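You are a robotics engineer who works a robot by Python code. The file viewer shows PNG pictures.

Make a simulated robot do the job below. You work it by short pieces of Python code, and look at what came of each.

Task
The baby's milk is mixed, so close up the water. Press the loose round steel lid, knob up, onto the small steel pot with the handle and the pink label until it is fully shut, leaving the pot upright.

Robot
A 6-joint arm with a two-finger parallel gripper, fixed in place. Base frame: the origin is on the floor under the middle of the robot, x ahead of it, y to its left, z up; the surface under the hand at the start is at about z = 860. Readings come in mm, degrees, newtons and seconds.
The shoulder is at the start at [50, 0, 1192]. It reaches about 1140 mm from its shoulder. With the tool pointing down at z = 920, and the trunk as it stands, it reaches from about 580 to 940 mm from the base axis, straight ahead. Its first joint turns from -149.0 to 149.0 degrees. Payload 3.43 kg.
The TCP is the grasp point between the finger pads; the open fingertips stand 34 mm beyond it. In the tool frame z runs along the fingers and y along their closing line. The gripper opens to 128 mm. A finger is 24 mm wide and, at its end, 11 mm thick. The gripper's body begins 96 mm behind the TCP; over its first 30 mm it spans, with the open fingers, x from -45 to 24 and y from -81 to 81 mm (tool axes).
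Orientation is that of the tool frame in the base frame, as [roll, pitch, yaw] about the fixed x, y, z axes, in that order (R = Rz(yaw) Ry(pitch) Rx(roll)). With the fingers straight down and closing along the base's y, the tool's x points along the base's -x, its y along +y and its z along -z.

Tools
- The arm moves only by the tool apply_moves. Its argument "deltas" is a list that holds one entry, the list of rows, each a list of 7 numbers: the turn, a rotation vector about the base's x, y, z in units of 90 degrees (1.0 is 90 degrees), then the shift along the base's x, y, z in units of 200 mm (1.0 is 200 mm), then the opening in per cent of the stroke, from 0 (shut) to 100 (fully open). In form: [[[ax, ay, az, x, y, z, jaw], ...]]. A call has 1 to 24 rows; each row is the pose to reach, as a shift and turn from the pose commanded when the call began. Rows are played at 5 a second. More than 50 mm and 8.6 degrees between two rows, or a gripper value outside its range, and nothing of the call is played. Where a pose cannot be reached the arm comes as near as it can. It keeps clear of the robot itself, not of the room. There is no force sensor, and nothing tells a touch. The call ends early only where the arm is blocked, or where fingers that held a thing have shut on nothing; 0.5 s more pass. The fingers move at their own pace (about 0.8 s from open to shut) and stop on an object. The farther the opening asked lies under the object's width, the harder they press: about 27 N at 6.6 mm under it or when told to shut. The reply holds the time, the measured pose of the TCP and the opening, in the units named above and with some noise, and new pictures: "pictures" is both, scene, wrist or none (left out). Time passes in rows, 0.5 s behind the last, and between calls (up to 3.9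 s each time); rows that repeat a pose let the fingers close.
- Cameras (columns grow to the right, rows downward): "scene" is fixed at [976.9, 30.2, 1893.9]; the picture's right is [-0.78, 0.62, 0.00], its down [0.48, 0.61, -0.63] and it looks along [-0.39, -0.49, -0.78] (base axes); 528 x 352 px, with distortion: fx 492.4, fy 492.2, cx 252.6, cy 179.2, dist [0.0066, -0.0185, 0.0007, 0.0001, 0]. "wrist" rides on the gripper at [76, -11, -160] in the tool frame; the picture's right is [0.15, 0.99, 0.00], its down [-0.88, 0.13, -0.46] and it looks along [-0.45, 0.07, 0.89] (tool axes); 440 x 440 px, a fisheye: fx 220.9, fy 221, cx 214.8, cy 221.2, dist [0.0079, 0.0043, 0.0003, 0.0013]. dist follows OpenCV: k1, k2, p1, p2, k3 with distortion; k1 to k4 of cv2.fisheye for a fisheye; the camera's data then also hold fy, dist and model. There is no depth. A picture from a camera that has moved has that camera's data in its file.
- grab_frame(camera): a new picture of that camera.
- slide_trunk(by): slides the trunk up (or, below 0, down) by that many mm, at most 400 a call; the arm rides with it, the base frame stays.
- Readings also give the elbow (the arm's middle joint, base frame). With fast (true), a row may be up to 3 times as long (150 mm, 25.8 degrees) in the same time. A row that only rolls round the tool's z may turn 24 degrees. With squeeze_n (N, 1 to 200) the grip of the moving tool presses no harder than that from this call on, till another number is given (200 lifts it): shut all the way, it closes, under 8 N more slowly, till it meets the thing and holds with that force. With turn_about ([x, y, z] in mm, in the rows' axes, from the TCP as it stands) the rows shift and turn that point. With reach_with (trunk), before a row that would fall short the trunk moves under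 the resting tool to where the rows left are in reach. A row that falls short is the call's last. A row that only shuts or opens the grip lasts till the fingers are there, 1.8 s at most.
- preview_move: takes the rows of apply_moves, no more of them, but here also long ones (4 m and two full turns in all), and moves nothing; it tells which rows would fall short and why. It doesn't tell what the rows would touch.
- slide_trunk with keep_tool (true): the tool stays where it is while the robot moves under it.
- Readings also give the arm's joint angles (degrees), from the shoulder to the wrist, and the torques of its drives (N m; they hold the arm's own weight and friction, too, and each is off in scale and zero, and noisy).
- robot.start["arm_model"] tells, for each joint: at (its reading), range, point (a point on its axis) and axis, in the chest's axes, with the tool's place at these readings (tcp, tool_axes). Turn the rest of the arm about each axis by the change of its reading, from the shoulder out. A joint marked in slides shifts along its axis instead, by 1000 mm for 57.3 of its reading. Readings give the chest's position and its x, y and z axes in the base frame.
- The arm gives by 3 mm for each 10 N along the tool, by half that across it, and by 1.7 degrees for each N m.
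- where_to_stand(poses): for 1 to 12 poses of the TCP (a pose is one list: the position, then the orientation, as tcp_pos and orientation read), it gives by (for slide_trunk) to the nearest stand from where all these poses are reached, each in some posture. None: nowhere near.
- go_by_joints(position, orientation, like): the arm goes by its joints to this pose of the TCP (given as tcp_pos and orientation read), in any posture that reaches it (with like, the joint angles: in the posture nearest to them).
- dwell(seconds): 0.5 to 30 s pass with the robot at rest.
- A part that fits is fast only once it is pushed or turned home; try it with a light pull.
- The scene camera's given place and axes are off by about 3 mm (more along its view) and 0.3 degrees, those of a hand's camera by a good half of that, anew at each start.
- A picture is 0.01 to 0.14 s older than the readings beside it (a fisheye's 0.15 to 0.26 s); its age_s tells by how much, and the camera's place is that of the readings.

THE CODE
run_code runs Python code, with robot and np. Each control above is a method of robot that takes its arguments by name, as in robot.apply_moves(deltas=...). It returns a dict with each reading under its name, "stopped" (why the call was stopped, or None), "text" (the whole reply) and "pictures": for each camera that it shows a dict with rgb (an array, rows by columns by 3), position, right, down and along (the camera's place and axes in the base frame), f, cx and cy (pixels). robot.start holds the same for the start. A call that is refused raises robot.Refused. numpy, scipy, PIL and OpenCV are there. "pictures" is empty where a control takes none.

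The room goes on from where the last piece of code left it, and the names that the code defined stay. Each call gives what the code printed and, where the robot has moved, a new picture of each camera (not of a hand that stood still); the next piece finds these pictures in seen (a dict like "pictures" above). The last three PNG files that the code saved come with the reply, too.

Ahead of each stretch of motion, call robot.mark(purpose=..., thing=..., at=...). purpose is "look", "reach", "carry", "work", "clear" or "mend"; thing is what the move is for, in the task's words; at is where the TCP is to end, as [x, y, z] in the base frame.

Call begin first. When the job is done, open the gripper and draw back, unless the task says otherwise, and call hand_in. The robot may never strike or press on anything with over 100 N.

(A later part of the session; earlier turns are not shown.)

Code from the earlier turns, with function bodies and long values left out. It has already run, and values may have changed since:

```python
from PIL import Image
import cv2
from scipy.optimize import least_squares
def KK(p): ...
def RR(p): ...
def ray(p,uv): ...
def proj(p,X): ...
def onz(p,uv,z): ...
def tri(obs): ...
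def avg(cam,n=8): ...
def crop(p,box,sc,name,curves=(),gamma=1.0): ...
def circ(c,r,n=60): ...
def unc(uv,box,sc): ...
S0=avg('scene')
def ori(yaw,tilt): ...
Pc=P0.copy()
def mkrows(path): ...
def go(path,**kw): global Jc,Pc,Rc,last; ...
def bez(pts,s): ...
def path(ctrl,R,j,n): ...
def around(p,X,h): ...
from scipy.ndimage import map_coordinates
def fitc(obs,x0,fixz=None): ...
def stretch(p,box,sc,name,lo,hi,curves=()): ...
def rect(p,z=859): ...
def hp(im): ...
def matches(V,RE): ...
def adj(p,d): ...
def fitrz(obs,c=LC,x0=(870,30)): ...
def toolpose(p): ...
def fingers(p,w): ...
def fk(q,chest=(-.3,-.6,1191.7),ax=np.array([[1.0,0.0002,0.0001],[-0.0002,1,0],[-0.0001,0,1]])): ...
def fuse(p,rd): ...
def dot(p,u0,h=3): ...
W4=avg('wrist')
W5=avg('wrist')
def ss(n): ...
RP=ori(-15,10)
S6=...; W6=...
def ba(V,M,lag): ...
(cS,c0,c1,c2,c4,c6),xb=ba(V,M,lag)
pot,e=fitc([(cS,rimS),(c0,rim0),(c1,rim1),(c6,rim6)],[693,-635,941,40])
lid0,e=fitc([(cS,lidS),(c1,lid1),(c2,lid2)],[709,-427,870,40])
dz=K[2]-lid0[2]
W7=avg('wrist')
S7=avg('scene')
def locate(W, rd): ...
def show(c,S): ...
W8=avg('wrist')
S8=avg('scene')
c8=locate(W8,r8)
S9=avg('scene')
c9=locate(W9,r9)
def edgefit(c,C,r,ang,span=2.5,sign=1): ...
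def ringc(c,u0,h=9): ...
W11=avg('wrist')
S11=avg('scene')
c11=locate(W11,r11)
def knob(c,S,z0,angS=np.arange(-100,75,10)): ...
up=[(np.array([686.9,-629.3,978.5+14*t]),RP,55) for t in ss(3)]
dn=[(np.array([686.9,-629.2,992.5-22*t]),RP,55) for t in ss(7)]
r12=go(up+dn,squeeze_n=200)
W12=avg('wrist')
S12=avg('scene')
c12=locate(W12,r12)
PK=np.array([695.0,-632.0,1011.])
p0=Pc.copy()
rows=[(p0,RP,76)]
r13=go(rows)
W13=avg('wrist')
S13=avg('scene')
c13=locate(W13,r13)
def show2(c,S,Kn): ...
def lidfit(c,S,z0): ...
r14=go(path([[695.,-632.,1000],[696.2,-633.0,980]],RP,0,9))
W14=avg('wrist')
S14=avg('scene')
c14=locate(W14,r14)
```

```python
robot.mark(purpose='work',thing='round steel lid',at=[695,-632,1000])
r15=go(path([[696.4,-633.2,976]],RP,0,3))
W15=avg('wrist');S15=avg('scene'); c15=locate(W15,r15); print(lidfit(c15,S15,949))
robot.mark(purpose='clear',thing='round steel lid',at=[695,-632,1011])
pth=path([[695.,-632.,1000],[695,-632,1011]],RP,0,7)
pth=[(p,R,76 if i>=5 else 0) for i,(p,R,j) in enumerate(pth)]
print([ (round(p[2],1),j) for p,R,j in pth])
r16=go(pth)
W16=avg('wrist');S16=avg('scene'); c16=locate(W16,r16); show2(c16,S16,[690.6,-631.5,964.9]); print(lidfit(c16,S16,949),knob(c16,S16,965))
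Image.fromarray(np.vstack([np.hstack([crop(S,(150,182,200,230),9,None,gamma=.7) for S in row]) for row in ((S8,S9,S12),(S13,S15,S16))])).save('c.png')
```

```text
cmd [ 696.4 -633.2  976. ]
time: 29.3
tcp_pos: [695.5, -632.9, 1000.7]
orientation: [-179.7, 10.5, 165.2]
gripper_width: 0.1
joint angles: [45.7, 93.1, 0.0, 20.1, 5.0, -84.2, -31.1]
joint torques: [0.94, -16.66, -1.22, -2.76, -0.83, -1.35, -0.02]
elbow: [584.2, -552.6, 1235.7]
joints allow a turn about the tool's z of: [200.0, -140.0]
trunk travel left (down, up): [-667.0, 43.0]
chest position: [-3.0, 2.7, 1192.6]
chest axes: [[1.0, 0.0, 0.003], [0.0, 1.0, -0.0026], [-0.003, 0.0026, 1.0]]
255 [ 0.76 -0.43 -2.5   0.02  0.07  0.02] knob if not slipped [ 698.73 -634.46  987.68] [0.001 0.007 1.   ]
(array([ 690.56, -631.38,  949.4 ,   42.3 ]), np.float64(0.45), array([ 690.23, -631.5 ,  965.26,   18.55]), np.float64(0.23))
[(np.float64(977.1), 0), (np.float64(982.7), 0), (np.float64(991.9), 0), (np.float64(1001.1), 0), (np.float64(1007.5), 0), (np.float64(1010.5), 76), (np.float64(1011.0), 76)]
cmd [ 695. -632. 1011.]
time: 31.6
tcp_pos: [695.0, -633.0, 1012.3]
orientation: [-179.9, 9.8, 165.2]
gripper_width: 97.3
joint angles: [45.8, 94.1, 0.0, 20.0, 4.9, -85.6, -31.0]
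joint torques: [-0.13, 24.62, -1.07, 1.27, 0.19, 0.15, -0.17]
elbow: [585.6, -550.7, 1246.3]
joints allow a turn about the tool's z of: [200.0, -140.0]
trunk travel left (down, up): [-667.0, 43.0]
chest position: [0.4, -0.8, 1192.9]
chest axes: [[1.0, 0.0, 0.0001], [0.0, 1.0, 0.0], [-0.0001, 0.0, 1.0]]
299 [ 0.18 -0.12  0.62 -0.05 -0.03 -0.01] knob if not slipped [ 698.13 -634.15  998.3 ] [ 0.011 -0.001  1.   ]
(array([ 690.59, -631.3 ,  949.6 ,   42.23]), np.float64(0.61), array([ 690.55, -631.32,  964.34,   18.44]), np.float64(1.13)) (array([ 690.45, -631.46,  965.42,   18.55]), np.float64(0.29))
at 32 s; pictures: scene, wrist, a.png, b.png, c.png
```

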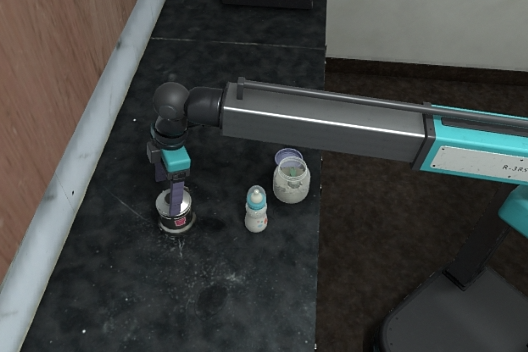

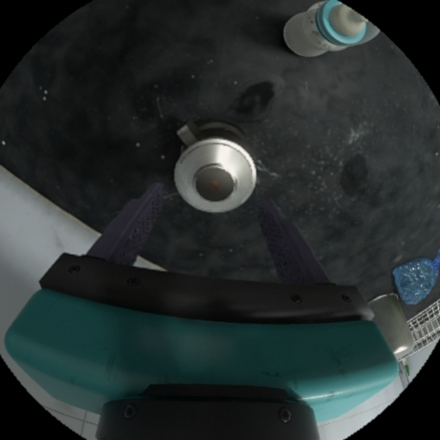

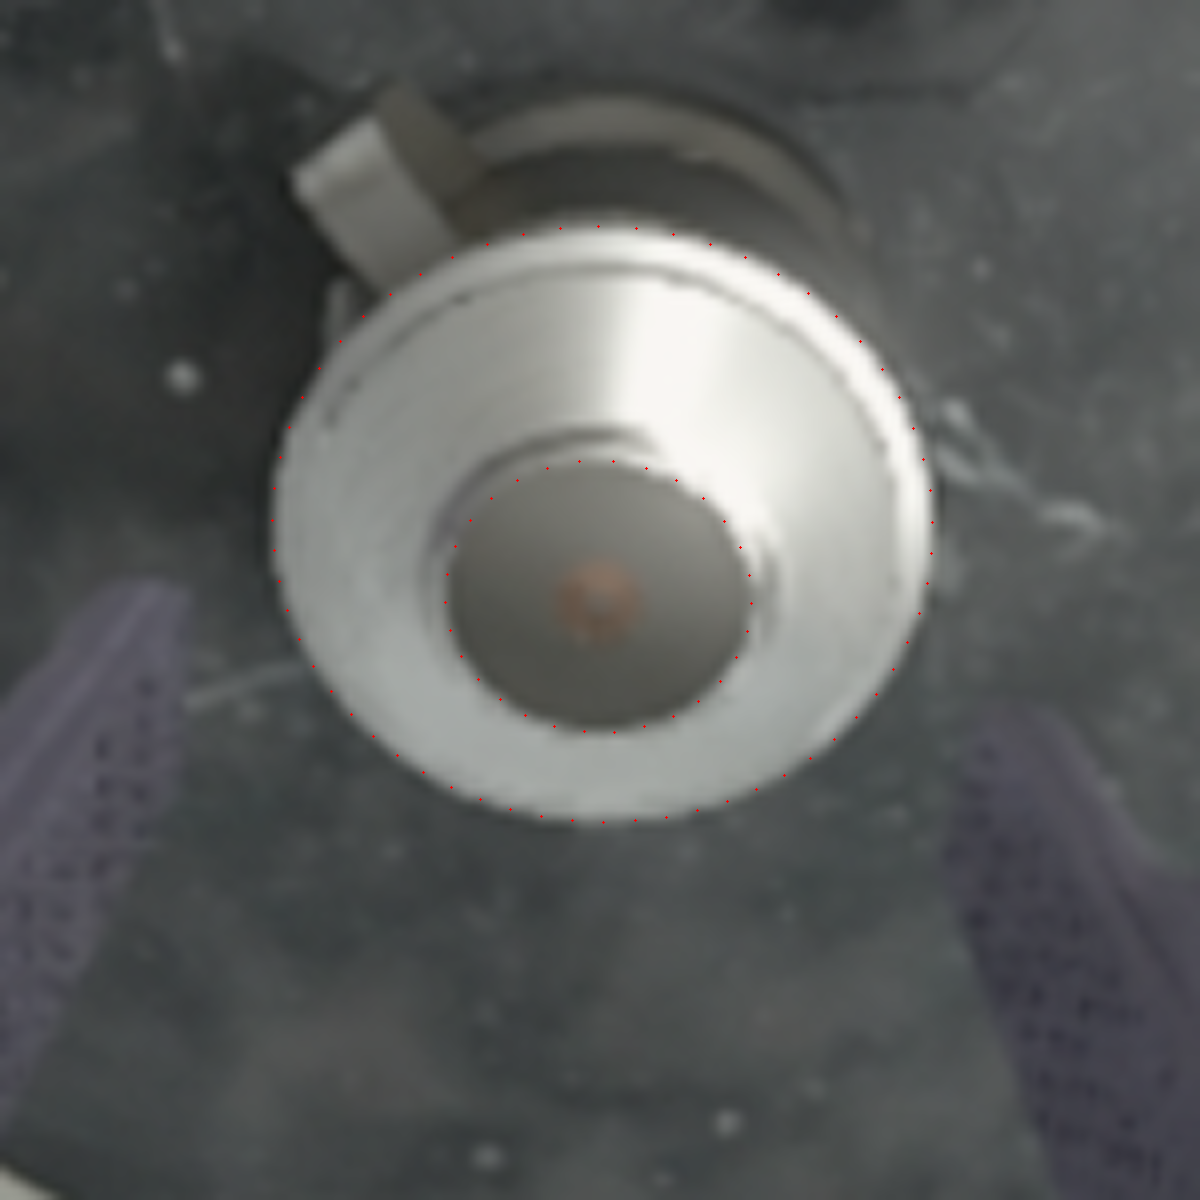

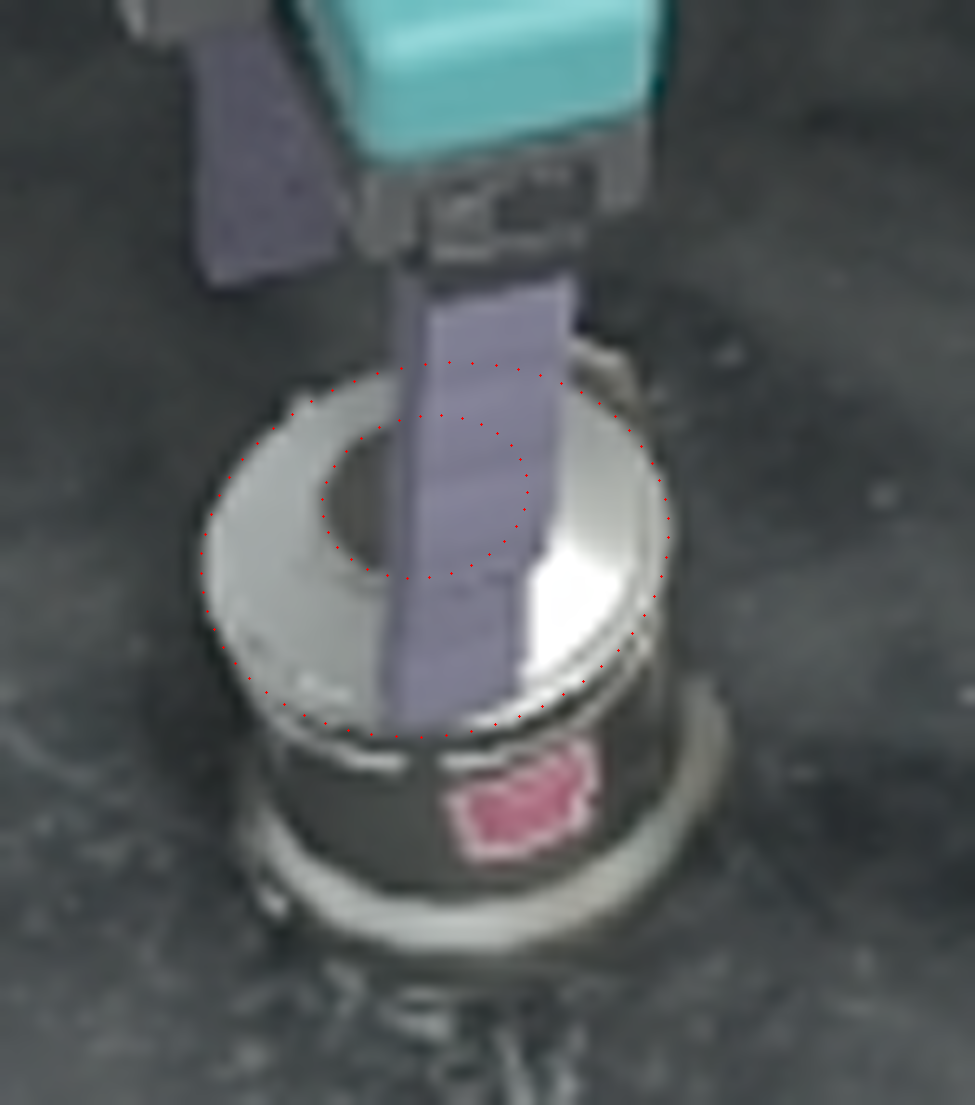

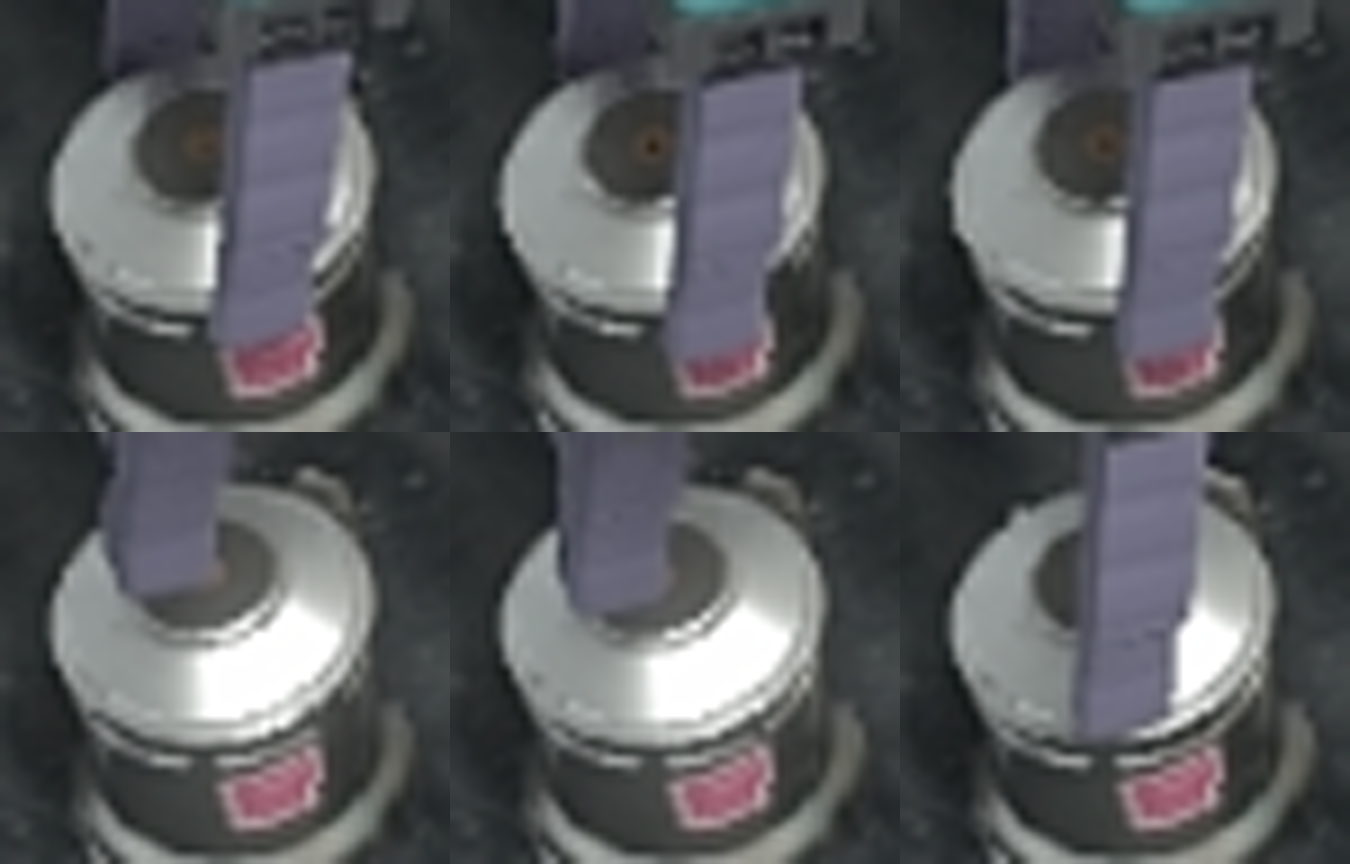

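```python
PT=np.array([686.9,-629.7,975.])
robot.mark(purpose='reach',thing='round steel lid',at=PT.tolist())
r17=go(path([[687.5,-630,1000],PT],RP,76,6)+[(PT,RP,55)]*2,squeeze_n=1.5)
W17=avg('wrist');S17=avg('scene'); c17=locate(W17,r17); show2(c17,S17,[690.6,-631.5,964.9]); print(knob(c17,S17,965))
```

```text
cmd [ 686.9 -629.7  975. ]
time: 35.2
tcp_pos: [687.5, -632.1, 974.0]
orientation: [180.0, 9.7, 165.2]
gripper_width: 83.5
joint angles: [46.1, 91.6, 0.0, 19.6, 5.0, -83.3, -31.5]
joint torques: [0.25, 23.69, -0.38, -0.6, 0.18, 0.23, -0.08]
elbow: [576.4, -547.0, 1212.4]
joints allow a turn about the tool's z of: [200.0, -140.0]
trunk travel left (down, up): [-667.0, 43.0]
chest position: [0.5, -0.9, 1192.9]
chest axes: [[1.0, 0.0, 0.0], [0.0, 1.0, 0.0001], [0.0, -0.0001, 1.0]]
247 [ 0.36  0.32 -0.09  0.03  0.03  0.03] knob if not slipped [ 690.62 -632.67  961.48] [ 0.011 -0.001  1.   ]
(array([ 690.41, -632.61,  965.3 ,   18.61]), np.float64(0.29))
at 35 s; pictures: scene, wrist, a.png, b.png
```

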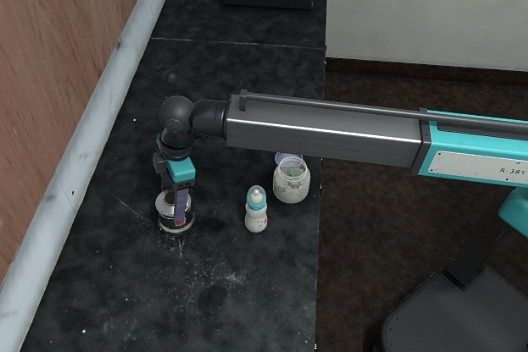

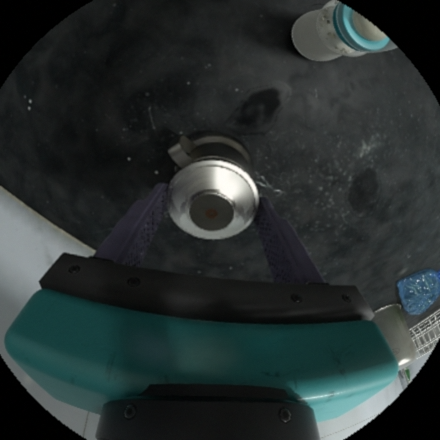

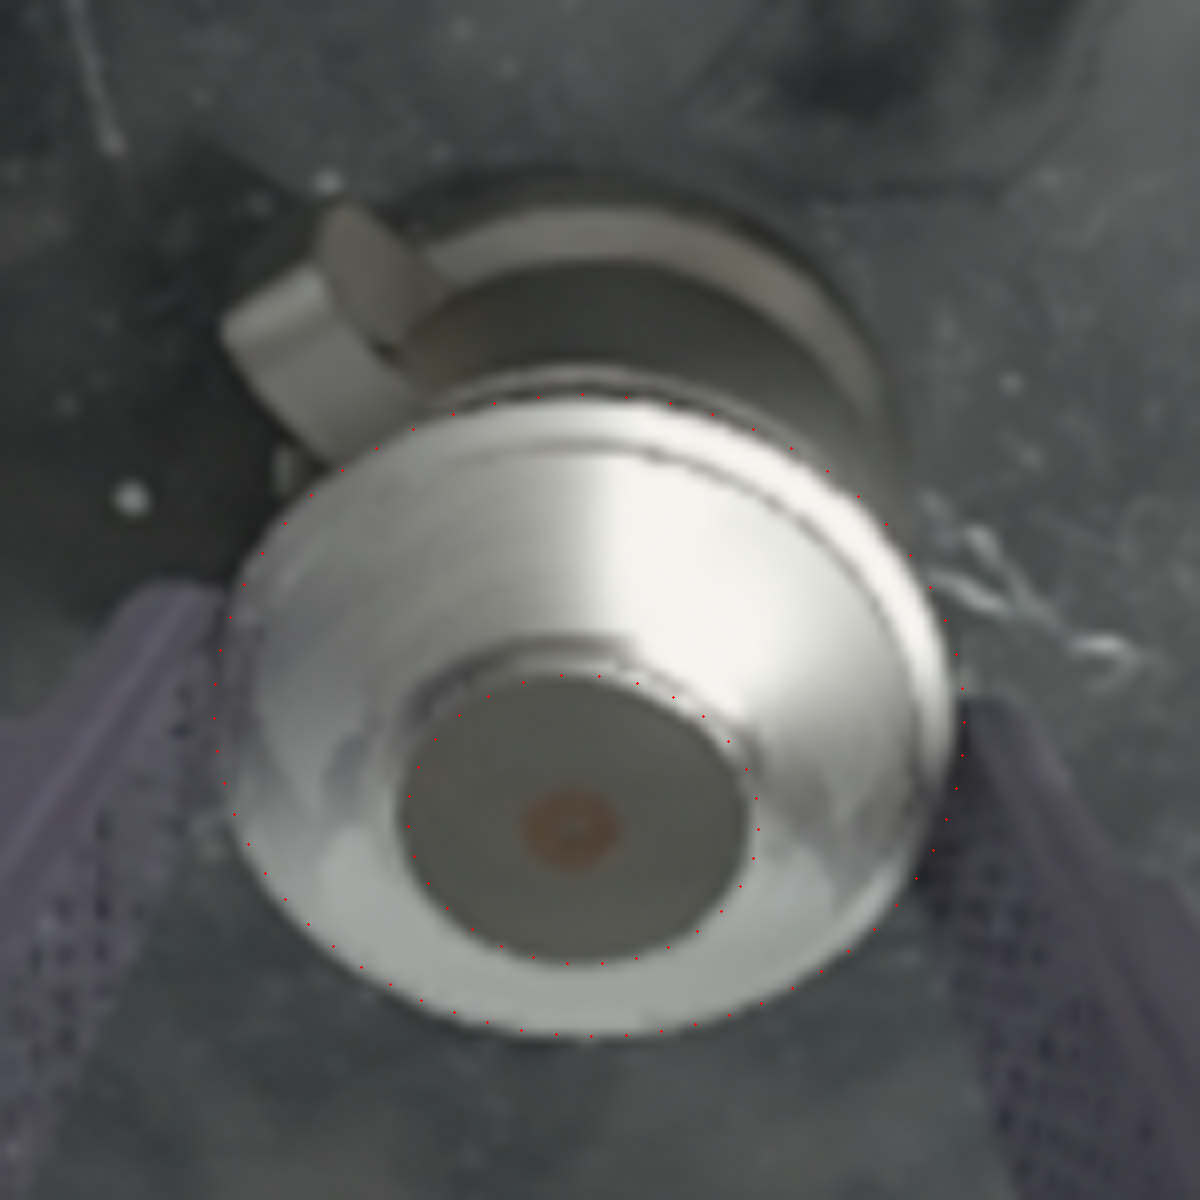

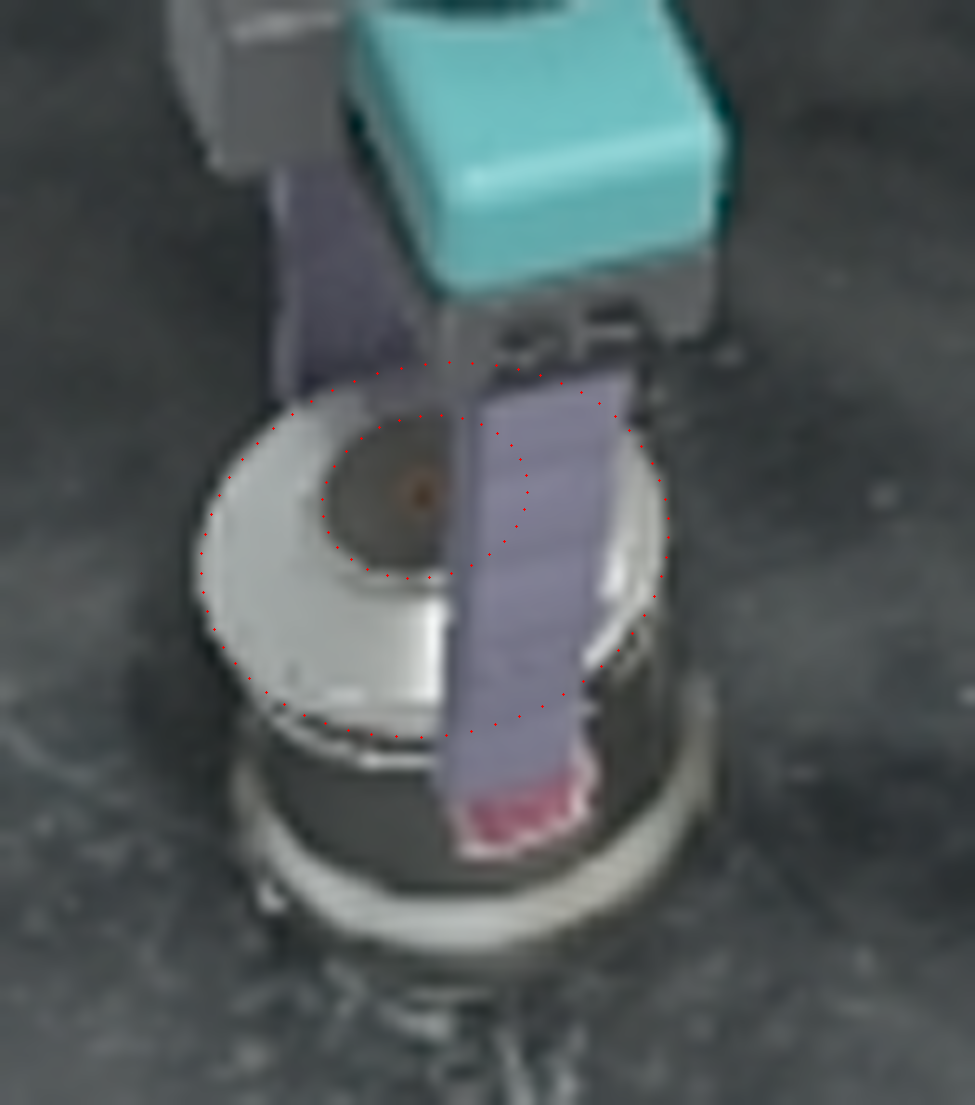

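```python
robot.mark(purpose='work',thing='round steel lid',at=(PT+[0,0,4]).tolist())
r18=go(path([PT+[0,0,4]],RP,55,6))
W18=avg('wrist');S18=avg('scene'); c18=locate(W18,r18); show2(c18,S18,[690.4,-632.6,965.3]); print(knob(c18,S18,967))
Image.fromarray(np.vstack([np.hstack([crop(S,(148,182,208,242),10,None,gamma=.6) for S in (S17,S18)]),np.hstack([crop(S,(155,125,275,245),5,None,gamma=.6) for S in (W17,W18)])])).save('c.png')
```

```text
cmd [ 686.9 -629.7  979. ]
time: 36.7
tcp_pos: [687.5, -630.1, 979.4]
orientation: [180.0, 9.7, 165.2]
gripper_width: 83.5
joint angles: [46.0, 91.9, 0.0, 19.6, 5.0, -83.6, -31.4]
joint torques: [-0.92, 24.68, -0.87, -0.58, 0.09, 0.0, -0.09]
elbow: [579.3, -546.5, 1216.7]
joints allow a turn about the tool's z of: [200.0, -140.0]
trunk travel left (down, up): [-667.0, 43.0]
chest position: [0.5, -0.8, 1192.9]
chest axes: [[1.0, 0.0, 0.0001], [0.0, 1.0, 0.0], [-0.0001, 0.0, 1.0]]
255 [-0.22 -0.21 -0.22  0.01  0.03  0.02] knob if not slipped [ 690.95 -631.96  966.11] [ 0.011 -0.002  1.   ]
(array([ 690.57, -631.94,  970.3 ,   18.66]), np.float64(0.26))
at 37 s; pictures: scene, wrist, a.png, b.png, c.png
```

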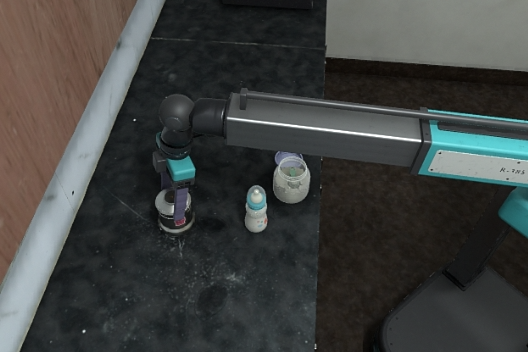

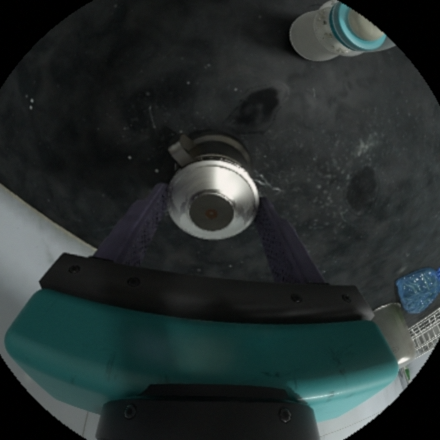

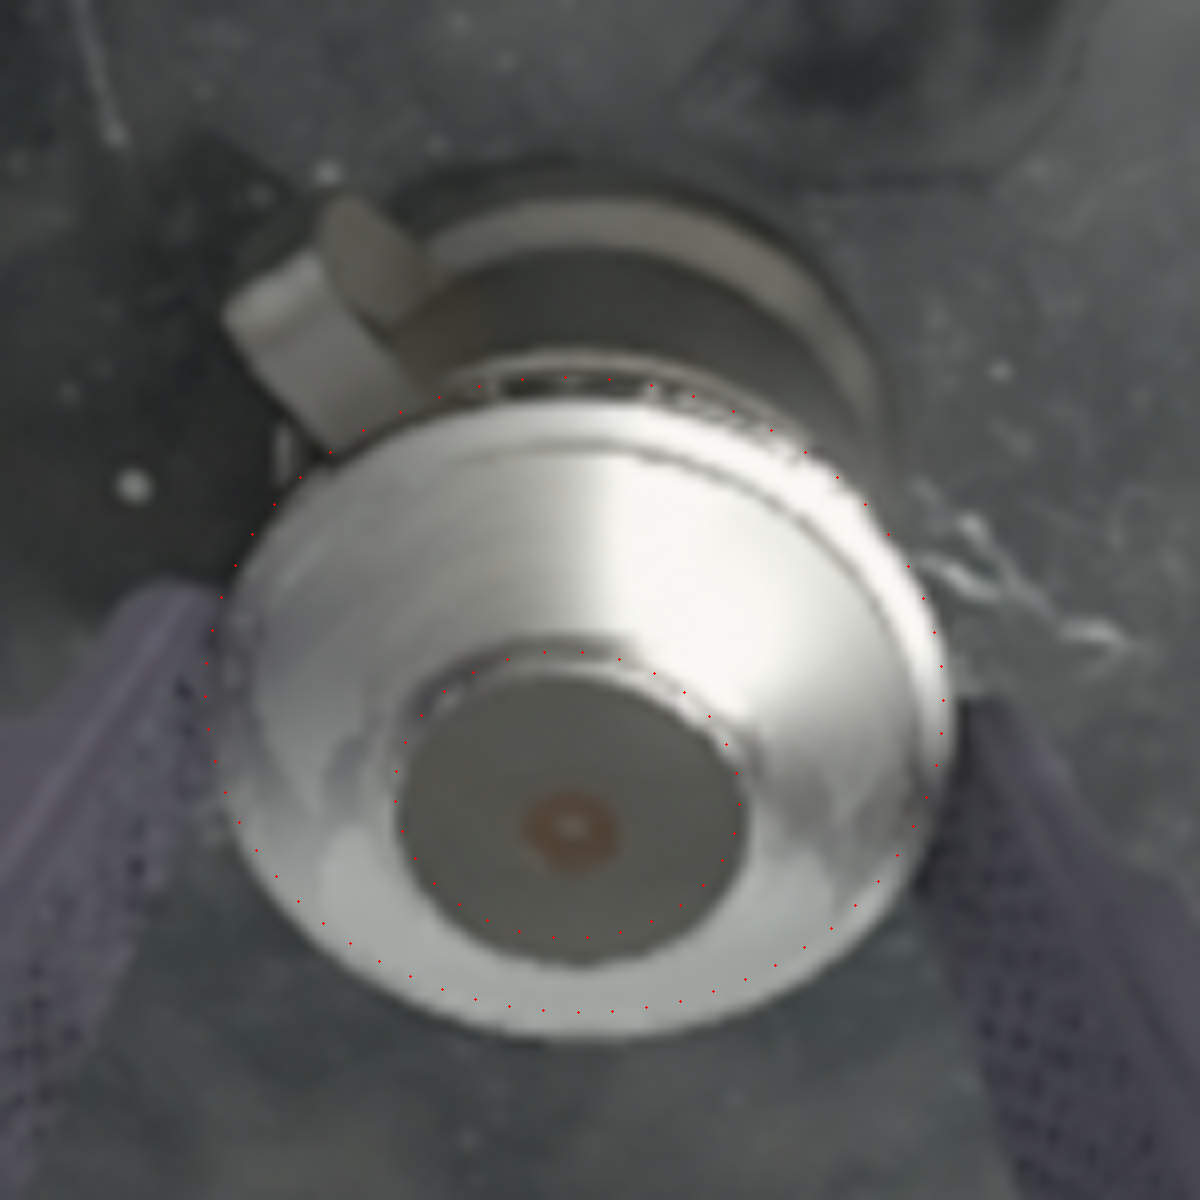

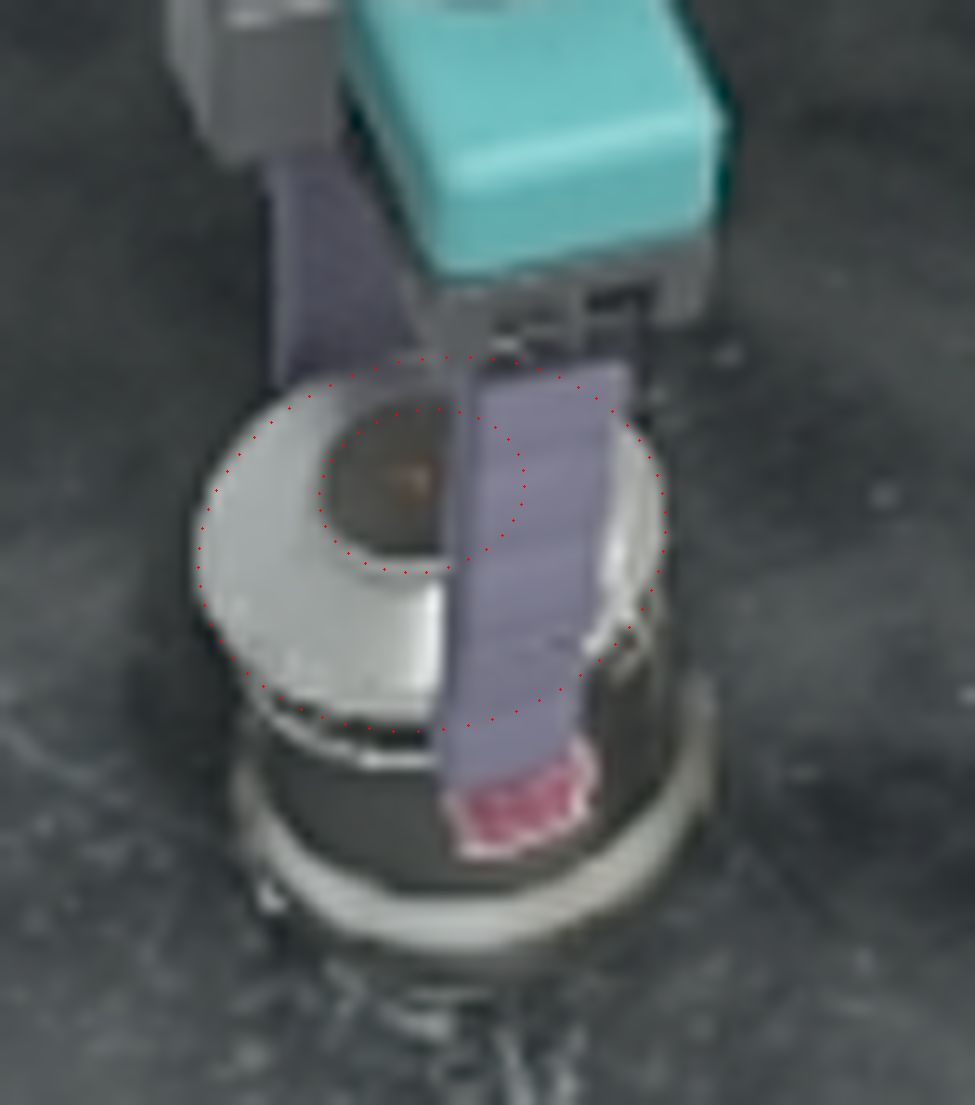

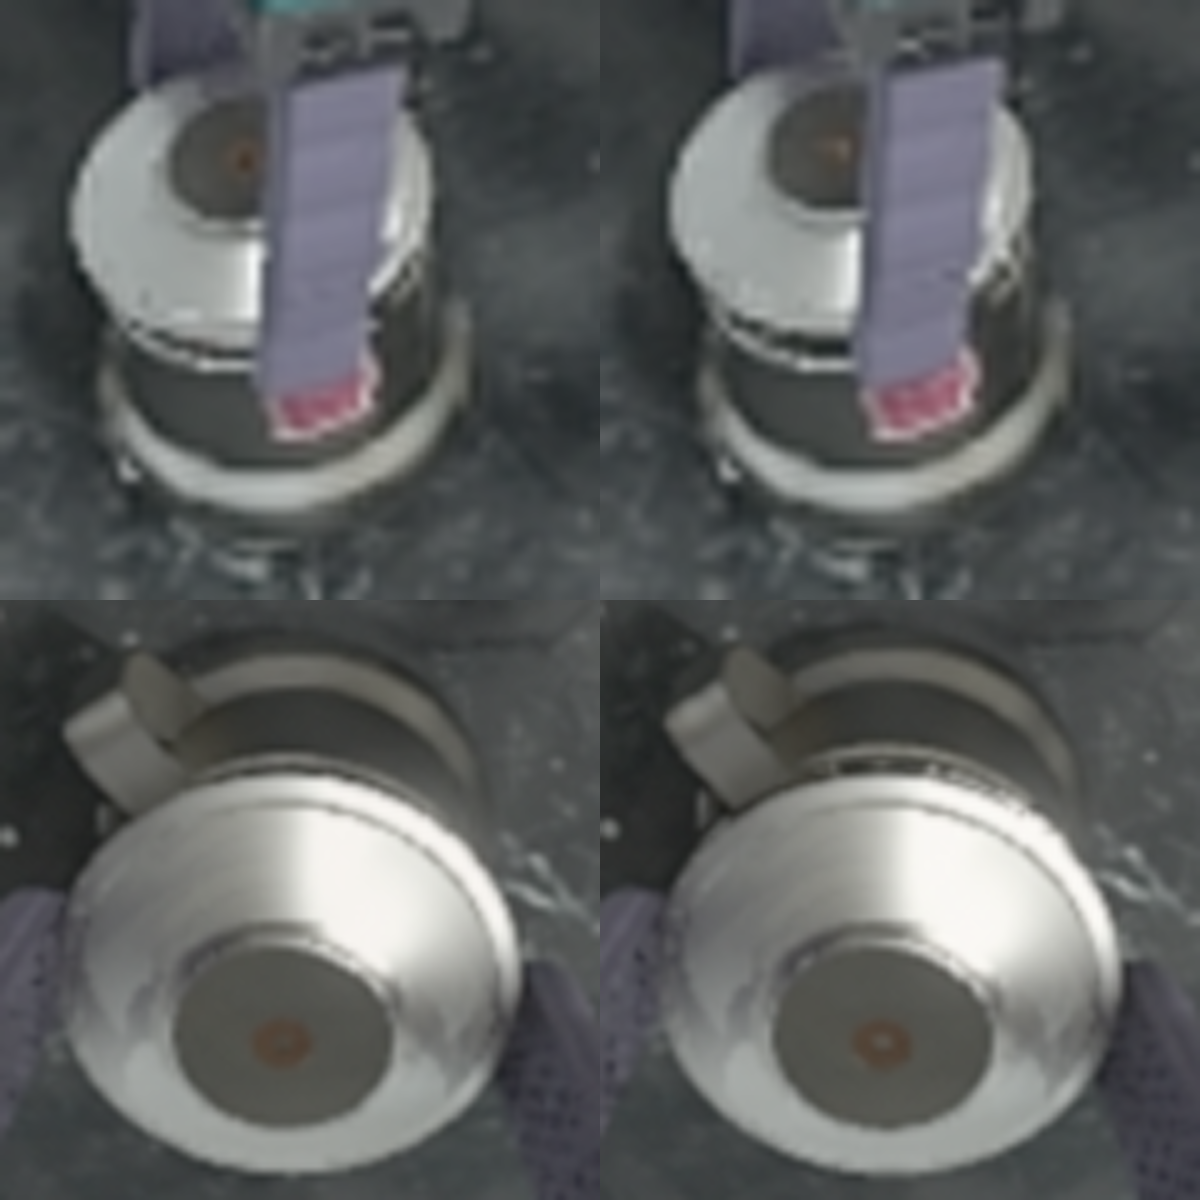

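```python
def nn(p,box,sc,gamma=.7):
    x0,y0,x1,y1=box; im=np.clip(255*(np.array(p['rgb'][y0:y1,x0:x1],float)/255)**gamma,0,255).astype(np.uint8)
    return cv2.resize(im,None,fx=sc,fy=sc,interpolation=cv2.INTER_NEAREST)
bx=(152,196,196,224)
Image.fromarray(np.vstack([np.hstack([nn(S,bx,15) for S in row]) for row in ((S0,S6),(S11,S7),(S13,S15))])).save('a.png')
for nm,S in (('0',S0),('6',S6),('11',S11),('7',S7),('13',S13),('15',S15),('18',S18)): print(nm,S['rgb'][204:224,168:171].mean((1,2)).round().astype(int))
print('table',S0['rgb'][294:310,219:222].mean((1,2)).round().astype(int),S0['rgb'][260:272,219:222].mean((1,2)).round().astype(int))
for nm,S in (('4',W4),('6',W6),('11',W11),('7',W7),('8',W8),('18',W18)): print(nm,S['rgb'][143:165,210:215].mean((1,2)).round().astype(int))
bx=(170,140,260,185)
Image.fromarray(np.vstack([np.hstack([nn(S,bx,8,.5) for S in row]) for row in ((W5,W6),(W11,W7),(W8,W18))])).save('b.png')
```

```text
0 [ 77  69  67  87 175 208 119  69  70  72  73  72  49  30 132  43  29  32
  32  32]
6 [139 142 144 147 129 116 103  60  63  64  65  62  40  29 131  42  28  31
  31  31]
11 [ 73 118 124 127 133 136 138 140 126 110 128  51  22  29 119  44  28  31
  30  30]
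7 [ 89  83 109 121 124 125 128 129 130 133 109 114  65  23  95  30  28  31
  31  30]
13 [104  90 131 148 150 152 154 153 151 152 130 129  83  37 122  50  34  36
  35  35]
15 [ 76  84 118 145 147 150 152 152 152 152 131 135  93  34 121  51  34  36
  36  35]
18 [ 86 103 119 123 127 130 132 133 130 120 122  53  15  36 125  32  27  31
  31  30]
table [241 238 232 228 211 195 255  94  25  32  34  37  44  53  52  46] [46 47 50 56 59 54 47 65 98 83 84 87]
4 [ 54  53  52  52  53  54  54  54  52  50  47  46  46  43  52 108 178 224
 232 221 169 119]
6 [ 20  20  19  19  34  57  44  35  48  57  58  59  60  57  64 107 156 184
 188 179 126 102]
11 [ 20  20  20  21  22  22  21  21  20  21  34  58  68  37  20  20  33  84
 147 176 180 175]
7 [ 22  22  22  23  23  23  23  23  22  25  49  69  39  22  51 109 164 191
 194 185 130 104]
8 [ 21  21  21  21  22  22  22  22  22  20  20  43  73  50  35  87 149 183
 187 178 128 103]
18 [ 21  21  22  22  22  22  22  22  21  22  36  60  68  40  38  32  52 117
 176 182 176 147]
at 37 s; pictures: a.png, b.png
```

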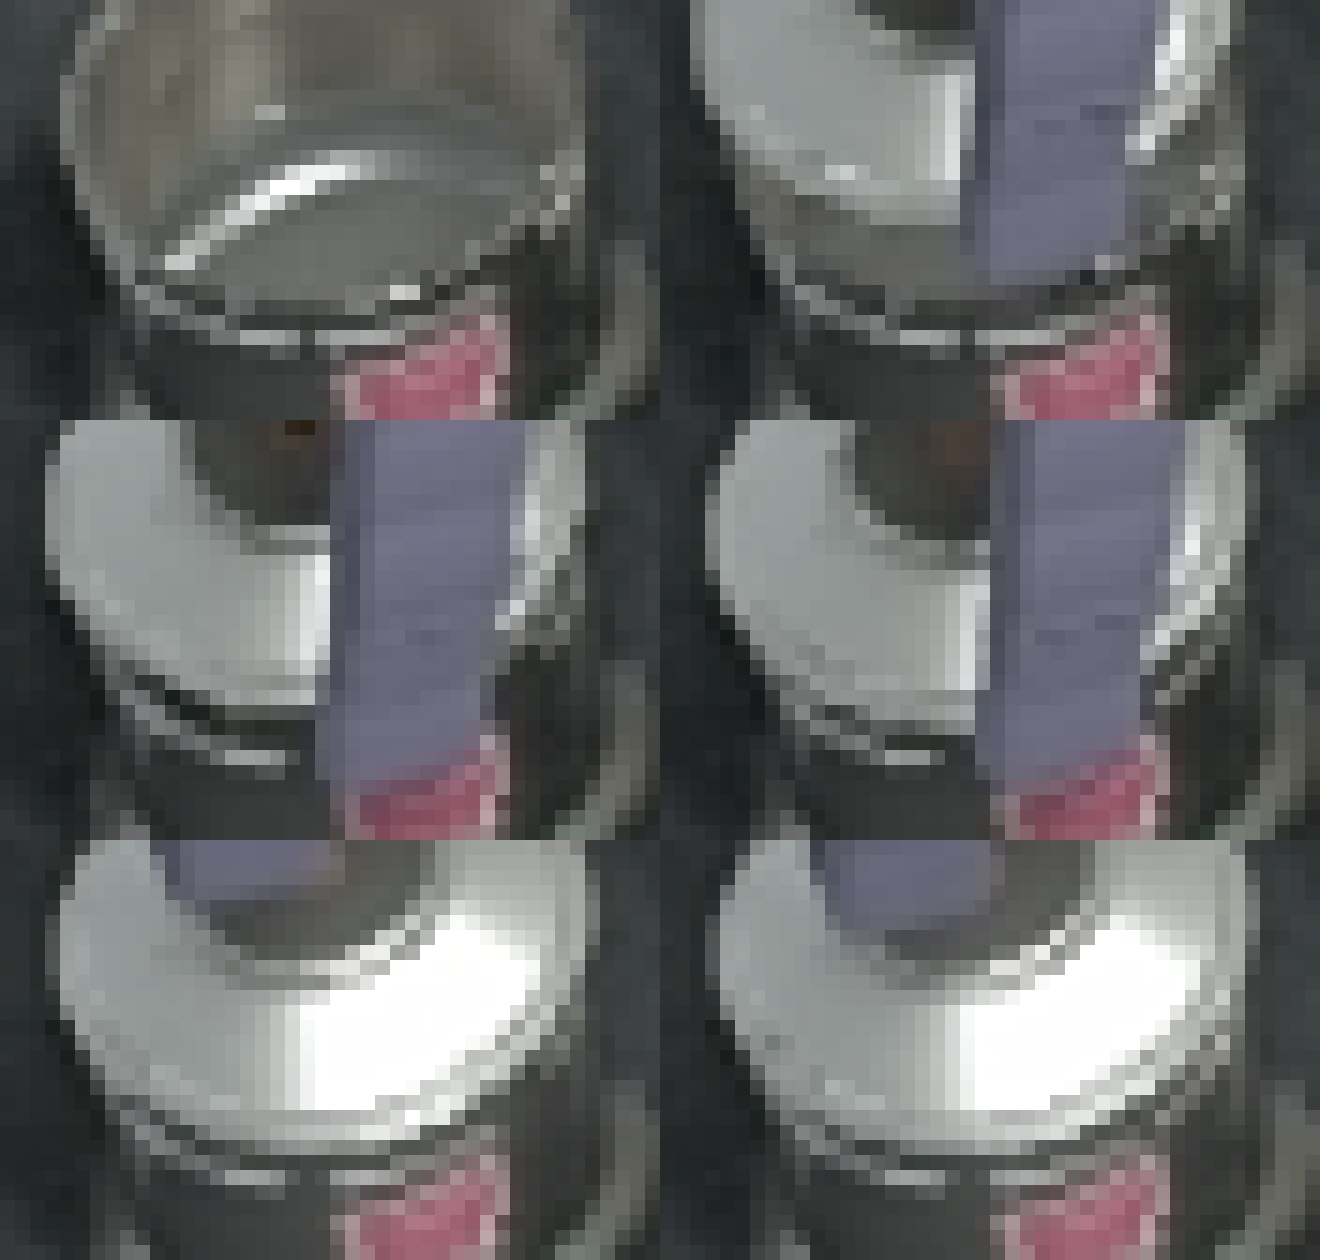

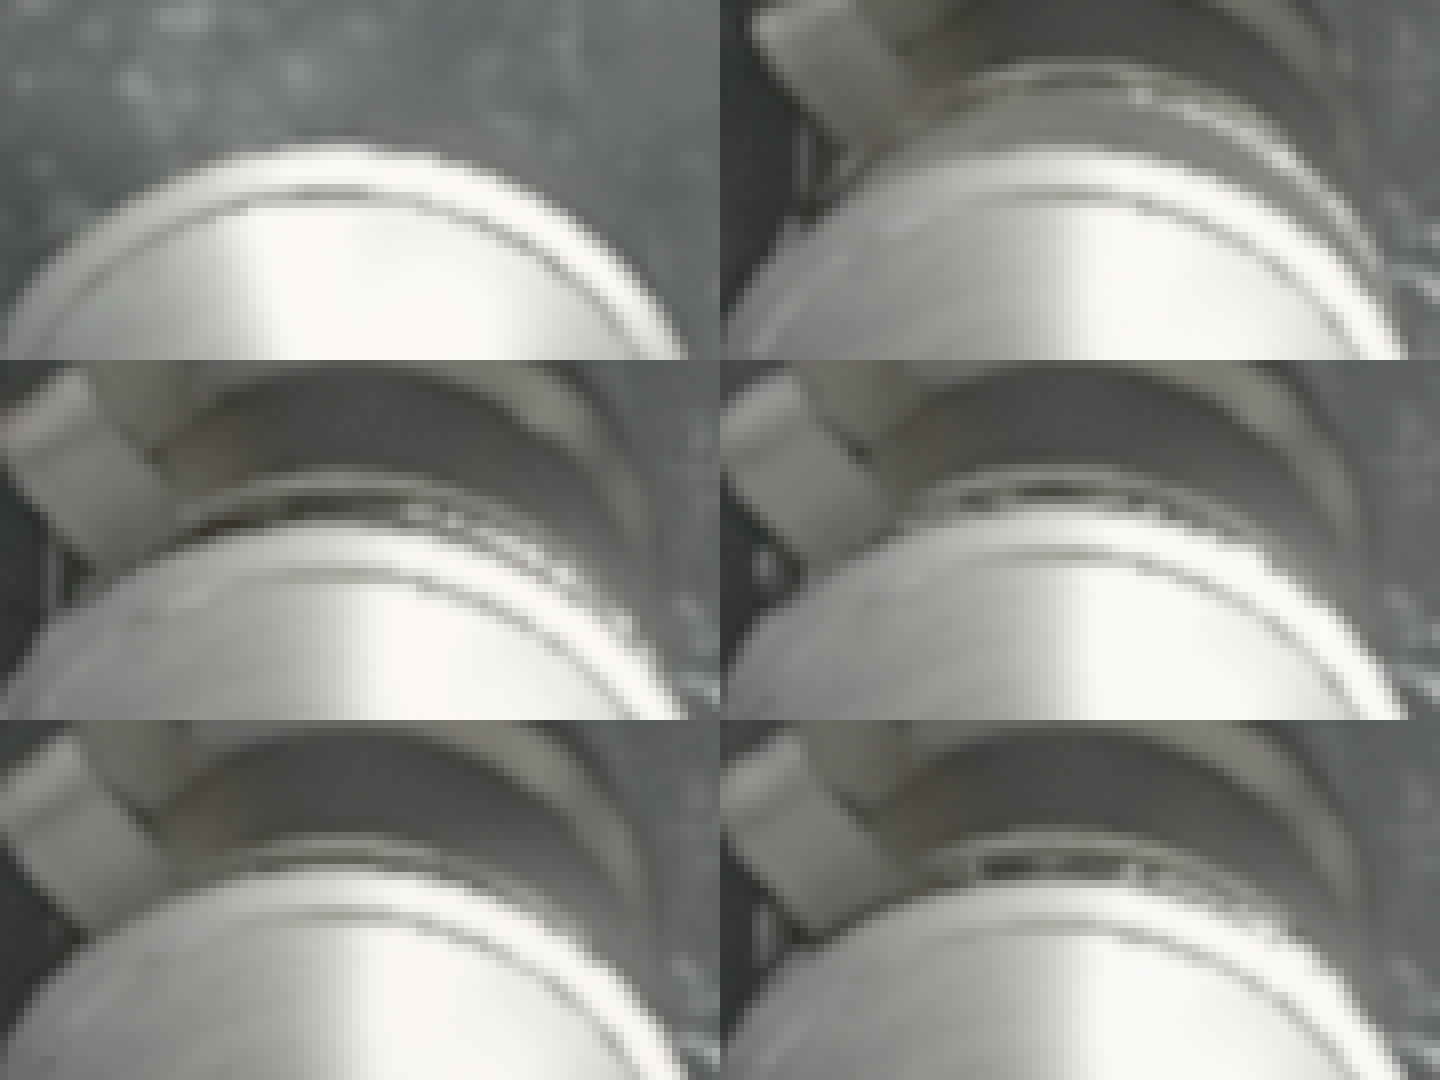

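```python
def gray(c): return cv2.GaussianBlur(np.array(c['rgb'],np.float32).mean(2),(0,0),.6)
def feat(c,C,r,ang,span,kind):
    g=gray(c); out=[]
    for a in np.radians(ang):
        rr=np.linspace(r-span,r+span,101); X=np.c_[C[0]+rr*np.cos(a),C[1]+rr*np.sin(a),np.full(101,C[2])]
        u=proj(c,X); v=map_coordinates(g,[u[:,1],u[:,0]],order=3)
        d=-v if kind==0 else kind*np.gradient(v); i=d.argmax()
        out.append(u[i] if 3<i<97 else [np.nan]*2)
    return np.array(out)
rings=[(0,18.5,1,1.8),(-15.4,42.5,-1,2.2),(-12.4,38.4,0,1.5)]
def radial(c,Kc,angs,sp=1):
    o=[]
    for (h,r,k,span),ang in zip(rings,angs):
        if len(ang)==0: continue
        u=feat(c,Kc+[0,0,h],r,ang,span*sp,k); ok=~np.isnan(u[:,0]); v=np.full(len(u),np.nan)
        v[ok]=np.linalg.norm(onz(c,u[ok],Kc[2]+h)[:,:2]-Kc[:2],axis=1)-r
        for a,vv in zip(np.radians(ang),v):
            n=np.array([np.cos(a),np.sin(a)]); X=Kc+[r*n[0],r*n[1],h]; d=X-c['position']; g=-(d[:2]@n)/d[2]
            hh=h+20
            o.append([vv,n[0],n[1],g,g*r*n[0]/40-n[0]*hh/40,g*r*n[1]/40-n[1]*hh/40])
    return np.array(o)
def sc_(S): q=dict(cS);q['rgb']=S['rgb'];return q
def cmp(cA,SA,cB,SB,aw,aS):
    Kc=np.array([690.5,-631.4,965.4])
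    A=np.vstack([radial(cA,Kc,aw),radial(sc_(SA),Kc,aS,1.6)]);B=np.vstack([radial(cB,Kc,aw),radial(sc_(SB),Kc,aS,1.6)])
    d=A[:,0]-B[:,0]; ok=~np.isnan(d)
    r=least_squares(lambda x:A[ok,1:]@x-d[ok],np.zeros(5),loss='soft_l1',f_scale=.15)
    return r.x.round(2),(np.sqrt(np.diag(np.linalg.inv(A[ok,1:].T@A[ok,1:])))*1.5*np.median(abs(r.fun))).round(2)
aw=[np.arange(50,280,5),np.arange(20,310,3),np.arange(100,230,4)]; aS=[np.arange(90,200,8),np.arange(-55,190,4),[]]
print('dx dy dz rise@+x rise@+y')
print('13-15',cmp(c13,S13,c15,S15,aw,aS)); print('14-15',cmp(c14,S14,c15,S15,aw,aS))
aS2=[[],np.r_[np.arange(-55,40,4),np.arange(100,190,4)],[]]
print('16-15',cmp(c16,S16,c15,S15,aw,aS2)); print('13-16',cmp(c13,S13,c16,S16,aw,aS2))
aw3=[np.arange(0,360,5),np.r_[np.arange(-70,50,3),np.arange(100,225,3)],np.arange(100,230,4)]; aS3=[np.arange(-90,70,8),np.r_[np.arange(-55,55,4),np.arange(120,185,4)],[]]
print('12-9',cmp(c12,S12,c9,S9,aw3,aS3)); print('8-9',cmp(c8,S8,c9,S9,aw3,aS3));  print('16-9',cmp(c16,S16,c9,S9,aw3,[[],np.r_[np.arange(-55,40,4),np.arange(120,185,4)],[]]))
def shift(A,B,box):
    x0,y0,x1,y1=box; a=gray(A);b=gray(B); Y,X=np.mgrid[y0:y1,x0:x1]
    return least_squares(lambda x:(x[2]*map_coordinates(b,[Y+x[1],X+x[0]],order=3)+x[3]-a[y0:y1,x0:x1]).ravel(),[0,0,1,0],loss='soft_l1',diff_step=None,x_scale=[.1,.1,.1,1],jac='3-point').x.round(2)
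gray=lambda c:cv2.GaussianBlur(np.array(c['rgb'],float).mean(2),(0,0),.6)
for nm,S in (('7',S7),('8',S8),('9',S9),('11',S11),('12',S12),('13',S13),('15',S15),('16',S16),('17',S17),('18',S18)): print(nm,shift(S6,S,(160,224,194,235)))
```

```text
dx dy dz rise@+x rise@+y
13-15 (array([ 0.1 ,  0.23,  1.16, -0.09, -0.09]), array([0.03, 0.02, 0.06, 0.06, 0.06]))
14-15 (array([ 0.  ,  0.02,  0.04, -0.01, -0.01]), array([0.  , 0.  , 0.01, 0.01, 0.01]))
16-15 (array([ 0.05,  0.09,  0.15, -0.11, -0.04]), array([0.02, 0.02, 0.04, 0.04, 0.04]))
13-16 (array([ 0.08,  0.14,  1.03,  0.1 , -0.05]), array([0.03, 0.02, 0.06, 0.06, 0.06]))
12-9 (array([-0.4 ,  0.39,  0.93,  0.01, -0.06]), array([0.01, 0.01, 0.02, 0.02, 0.03]))
8-9 (array([-0.07, -0.05,  0.14, -0.18, -0.18]), array([0.02, 0.02, 0.03, 0.03, 0.04]))
16-9 (array([-0.03,  0.1 ,  0.16, -0.3 , -0.13]), array([0.03, 0.03, 0.06, 0.05, 0.07]))
7 [0.01 0.05 1.   0.42]
8 [0.   0.03 1.   0.32]
9 [0.   0.04 1.   0.31]
11 [-0.    0.04  1.    0.36]
12 [0.01 0.04 1.01 0.26]
13 [ 0.    0.04  1.02 -1.98]
15 [ 0.02  0.04  1.02 -2.06]
16 [-0.    0.03  1.01 -0.06]
17 [-0.16 -0.15  1.01  0.39]
18 [-0.17 -0.15  1.01  0.37]
at 37 s; pictures: none, as the robot has not moved
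```

```python
def planeshift(cA,cB,X):
    a=gray(cA);b=gray(cB); u=proj(cA,X); va=map_coordinates(a,[u[:,1],u[:,0]],order=3)
    def f(x):
        u=proj(cB,X+[x[0],x[1],0]); return x[2]*map_coordinates(b,[u[:,1],u[:,0]],order=3)+x[3]-va
    return least_squares(f,[0,0,1,0],loss='soft_l1',jac='3-point',diff_step=None).x.round(2)
az=np.radians(206.5); e1=np.array([np.cos(az),np.sin(az),0]); e2=np.array([-np.sin(az),np.cos(az),0])
XH=np.array([np.r_[pot[:2],938]+a*e1+b*e2 for a in np.arange(48,67,.7) for b in np.arange(-10,10.1,.7)])
XB=np.array([[pot[0]+r*np.cos(a),pot[1]+r*np.sin(a),880] for r in np.arange(36,52,.8) for a in np.radians(np.arange(120,190,1.5))])
for nm,c in (('8',c8),('11',c11),('12',c12),('17',c17),('18',c18)): print(nm,'handle',planeshift(c9,c,XH),'base',planeshift(c9,c,XB))
print('17-9',cmp(c17,S17,c9,S9,aw3,aS3))
```

```text
8 handle [-0.02 -0.06  0.95  0.73] base [ 0.08 -0.1   1.09 -1.75]
11 handle [-0.06 -0.02  0.99  0.49] base [ 0.11  0.22  1.2  -4.9 ]
12 handle [-0.07 -0.01  0.97  0.38] base [-0.19 -0.06  1.01 -1.33]
17 handle [ 0.11 -0.78  0.97  0.91] base [-0.1  -0.74  1.11 -2.66]
18 handle [ 0.07 -0.83  1.01 -0.61] base [ 0.09 -0.57  1.16 -4.32]
17-9 (array([ 0.11, -1.09, -0.02, -0.12,  0.06]), array([0.03, 0.03, 0.05, 0.04, 0.06]))
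at 37 s; pictures: none, as the robot has not moved
```

```python
robot.mark(purpose='mend',thing='round steel lid',at=[687.0,-629.9,974])
up=[(np.array([686.9,-629.7,979+24*t]),RP,55) for t in ss(4)]
dn=[(np.array([687.0,-629.9,1003-29*t]),RP,55) for t in ss(8)]
r19=go(up+dn,squeeze_n=200)
W19=avg('wrist');S19=avg('scene'); c19=locate(W19,r19); show2(c19,S19,[690.65,-632.25,966.]); print(knob(c19,S19,966))
print('19-9',cmp(c19,S19,c9,S9,aw3,aS3),planeshift(c9,c19,XH))
```

```text
cmd [ 687.  -629.9  974. ]
time: 39.9
tcp_pos: [687.8, -631.2, 976.1]
orientation: [-179.9, 9.7, 165.2]
gripper_width: 82.4
joint angles: [46.0, 91.7, 0.0, 19.6, 5.0, -83.3, -31.4]
joint torques: [-1.67, 22.0, -1.33, -0.75, 0.23, 0.35, -0.03]
elbow: [578.3, -549.2, 1216.7]
joints allow a turn about the tool's z of: [200.0, -140.0]
trunk travel left (down, up): [-667.0, 43.0]
chest position: [0.3, -0.8, 1193.0]
chest axes: [[1.0, 0.0, 0.0002], [0.0, 1.0, 0.0], [-0.0002, 0.0, 1.0]]
252 [ 0.44 -0.37 -0.03 -0.02 -0.01  0.04] knob if not slipped [ 691.1  -632.1   962.32] [ 0.011 -0.     1.   ]
(array([ 690.74, -632.08,  966.47,   18.64]), np.float64(0.26))
19-9 (array([ 0.39, -0.53,  1.21, -0.08,  0.23]), array([0.03, 0.03, 0.05, 0.04, 0.06])) [ 0.13 -0.77  0.97  0.43]
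at 41 s; pictures: scene, wrist, a.png, b.png
```

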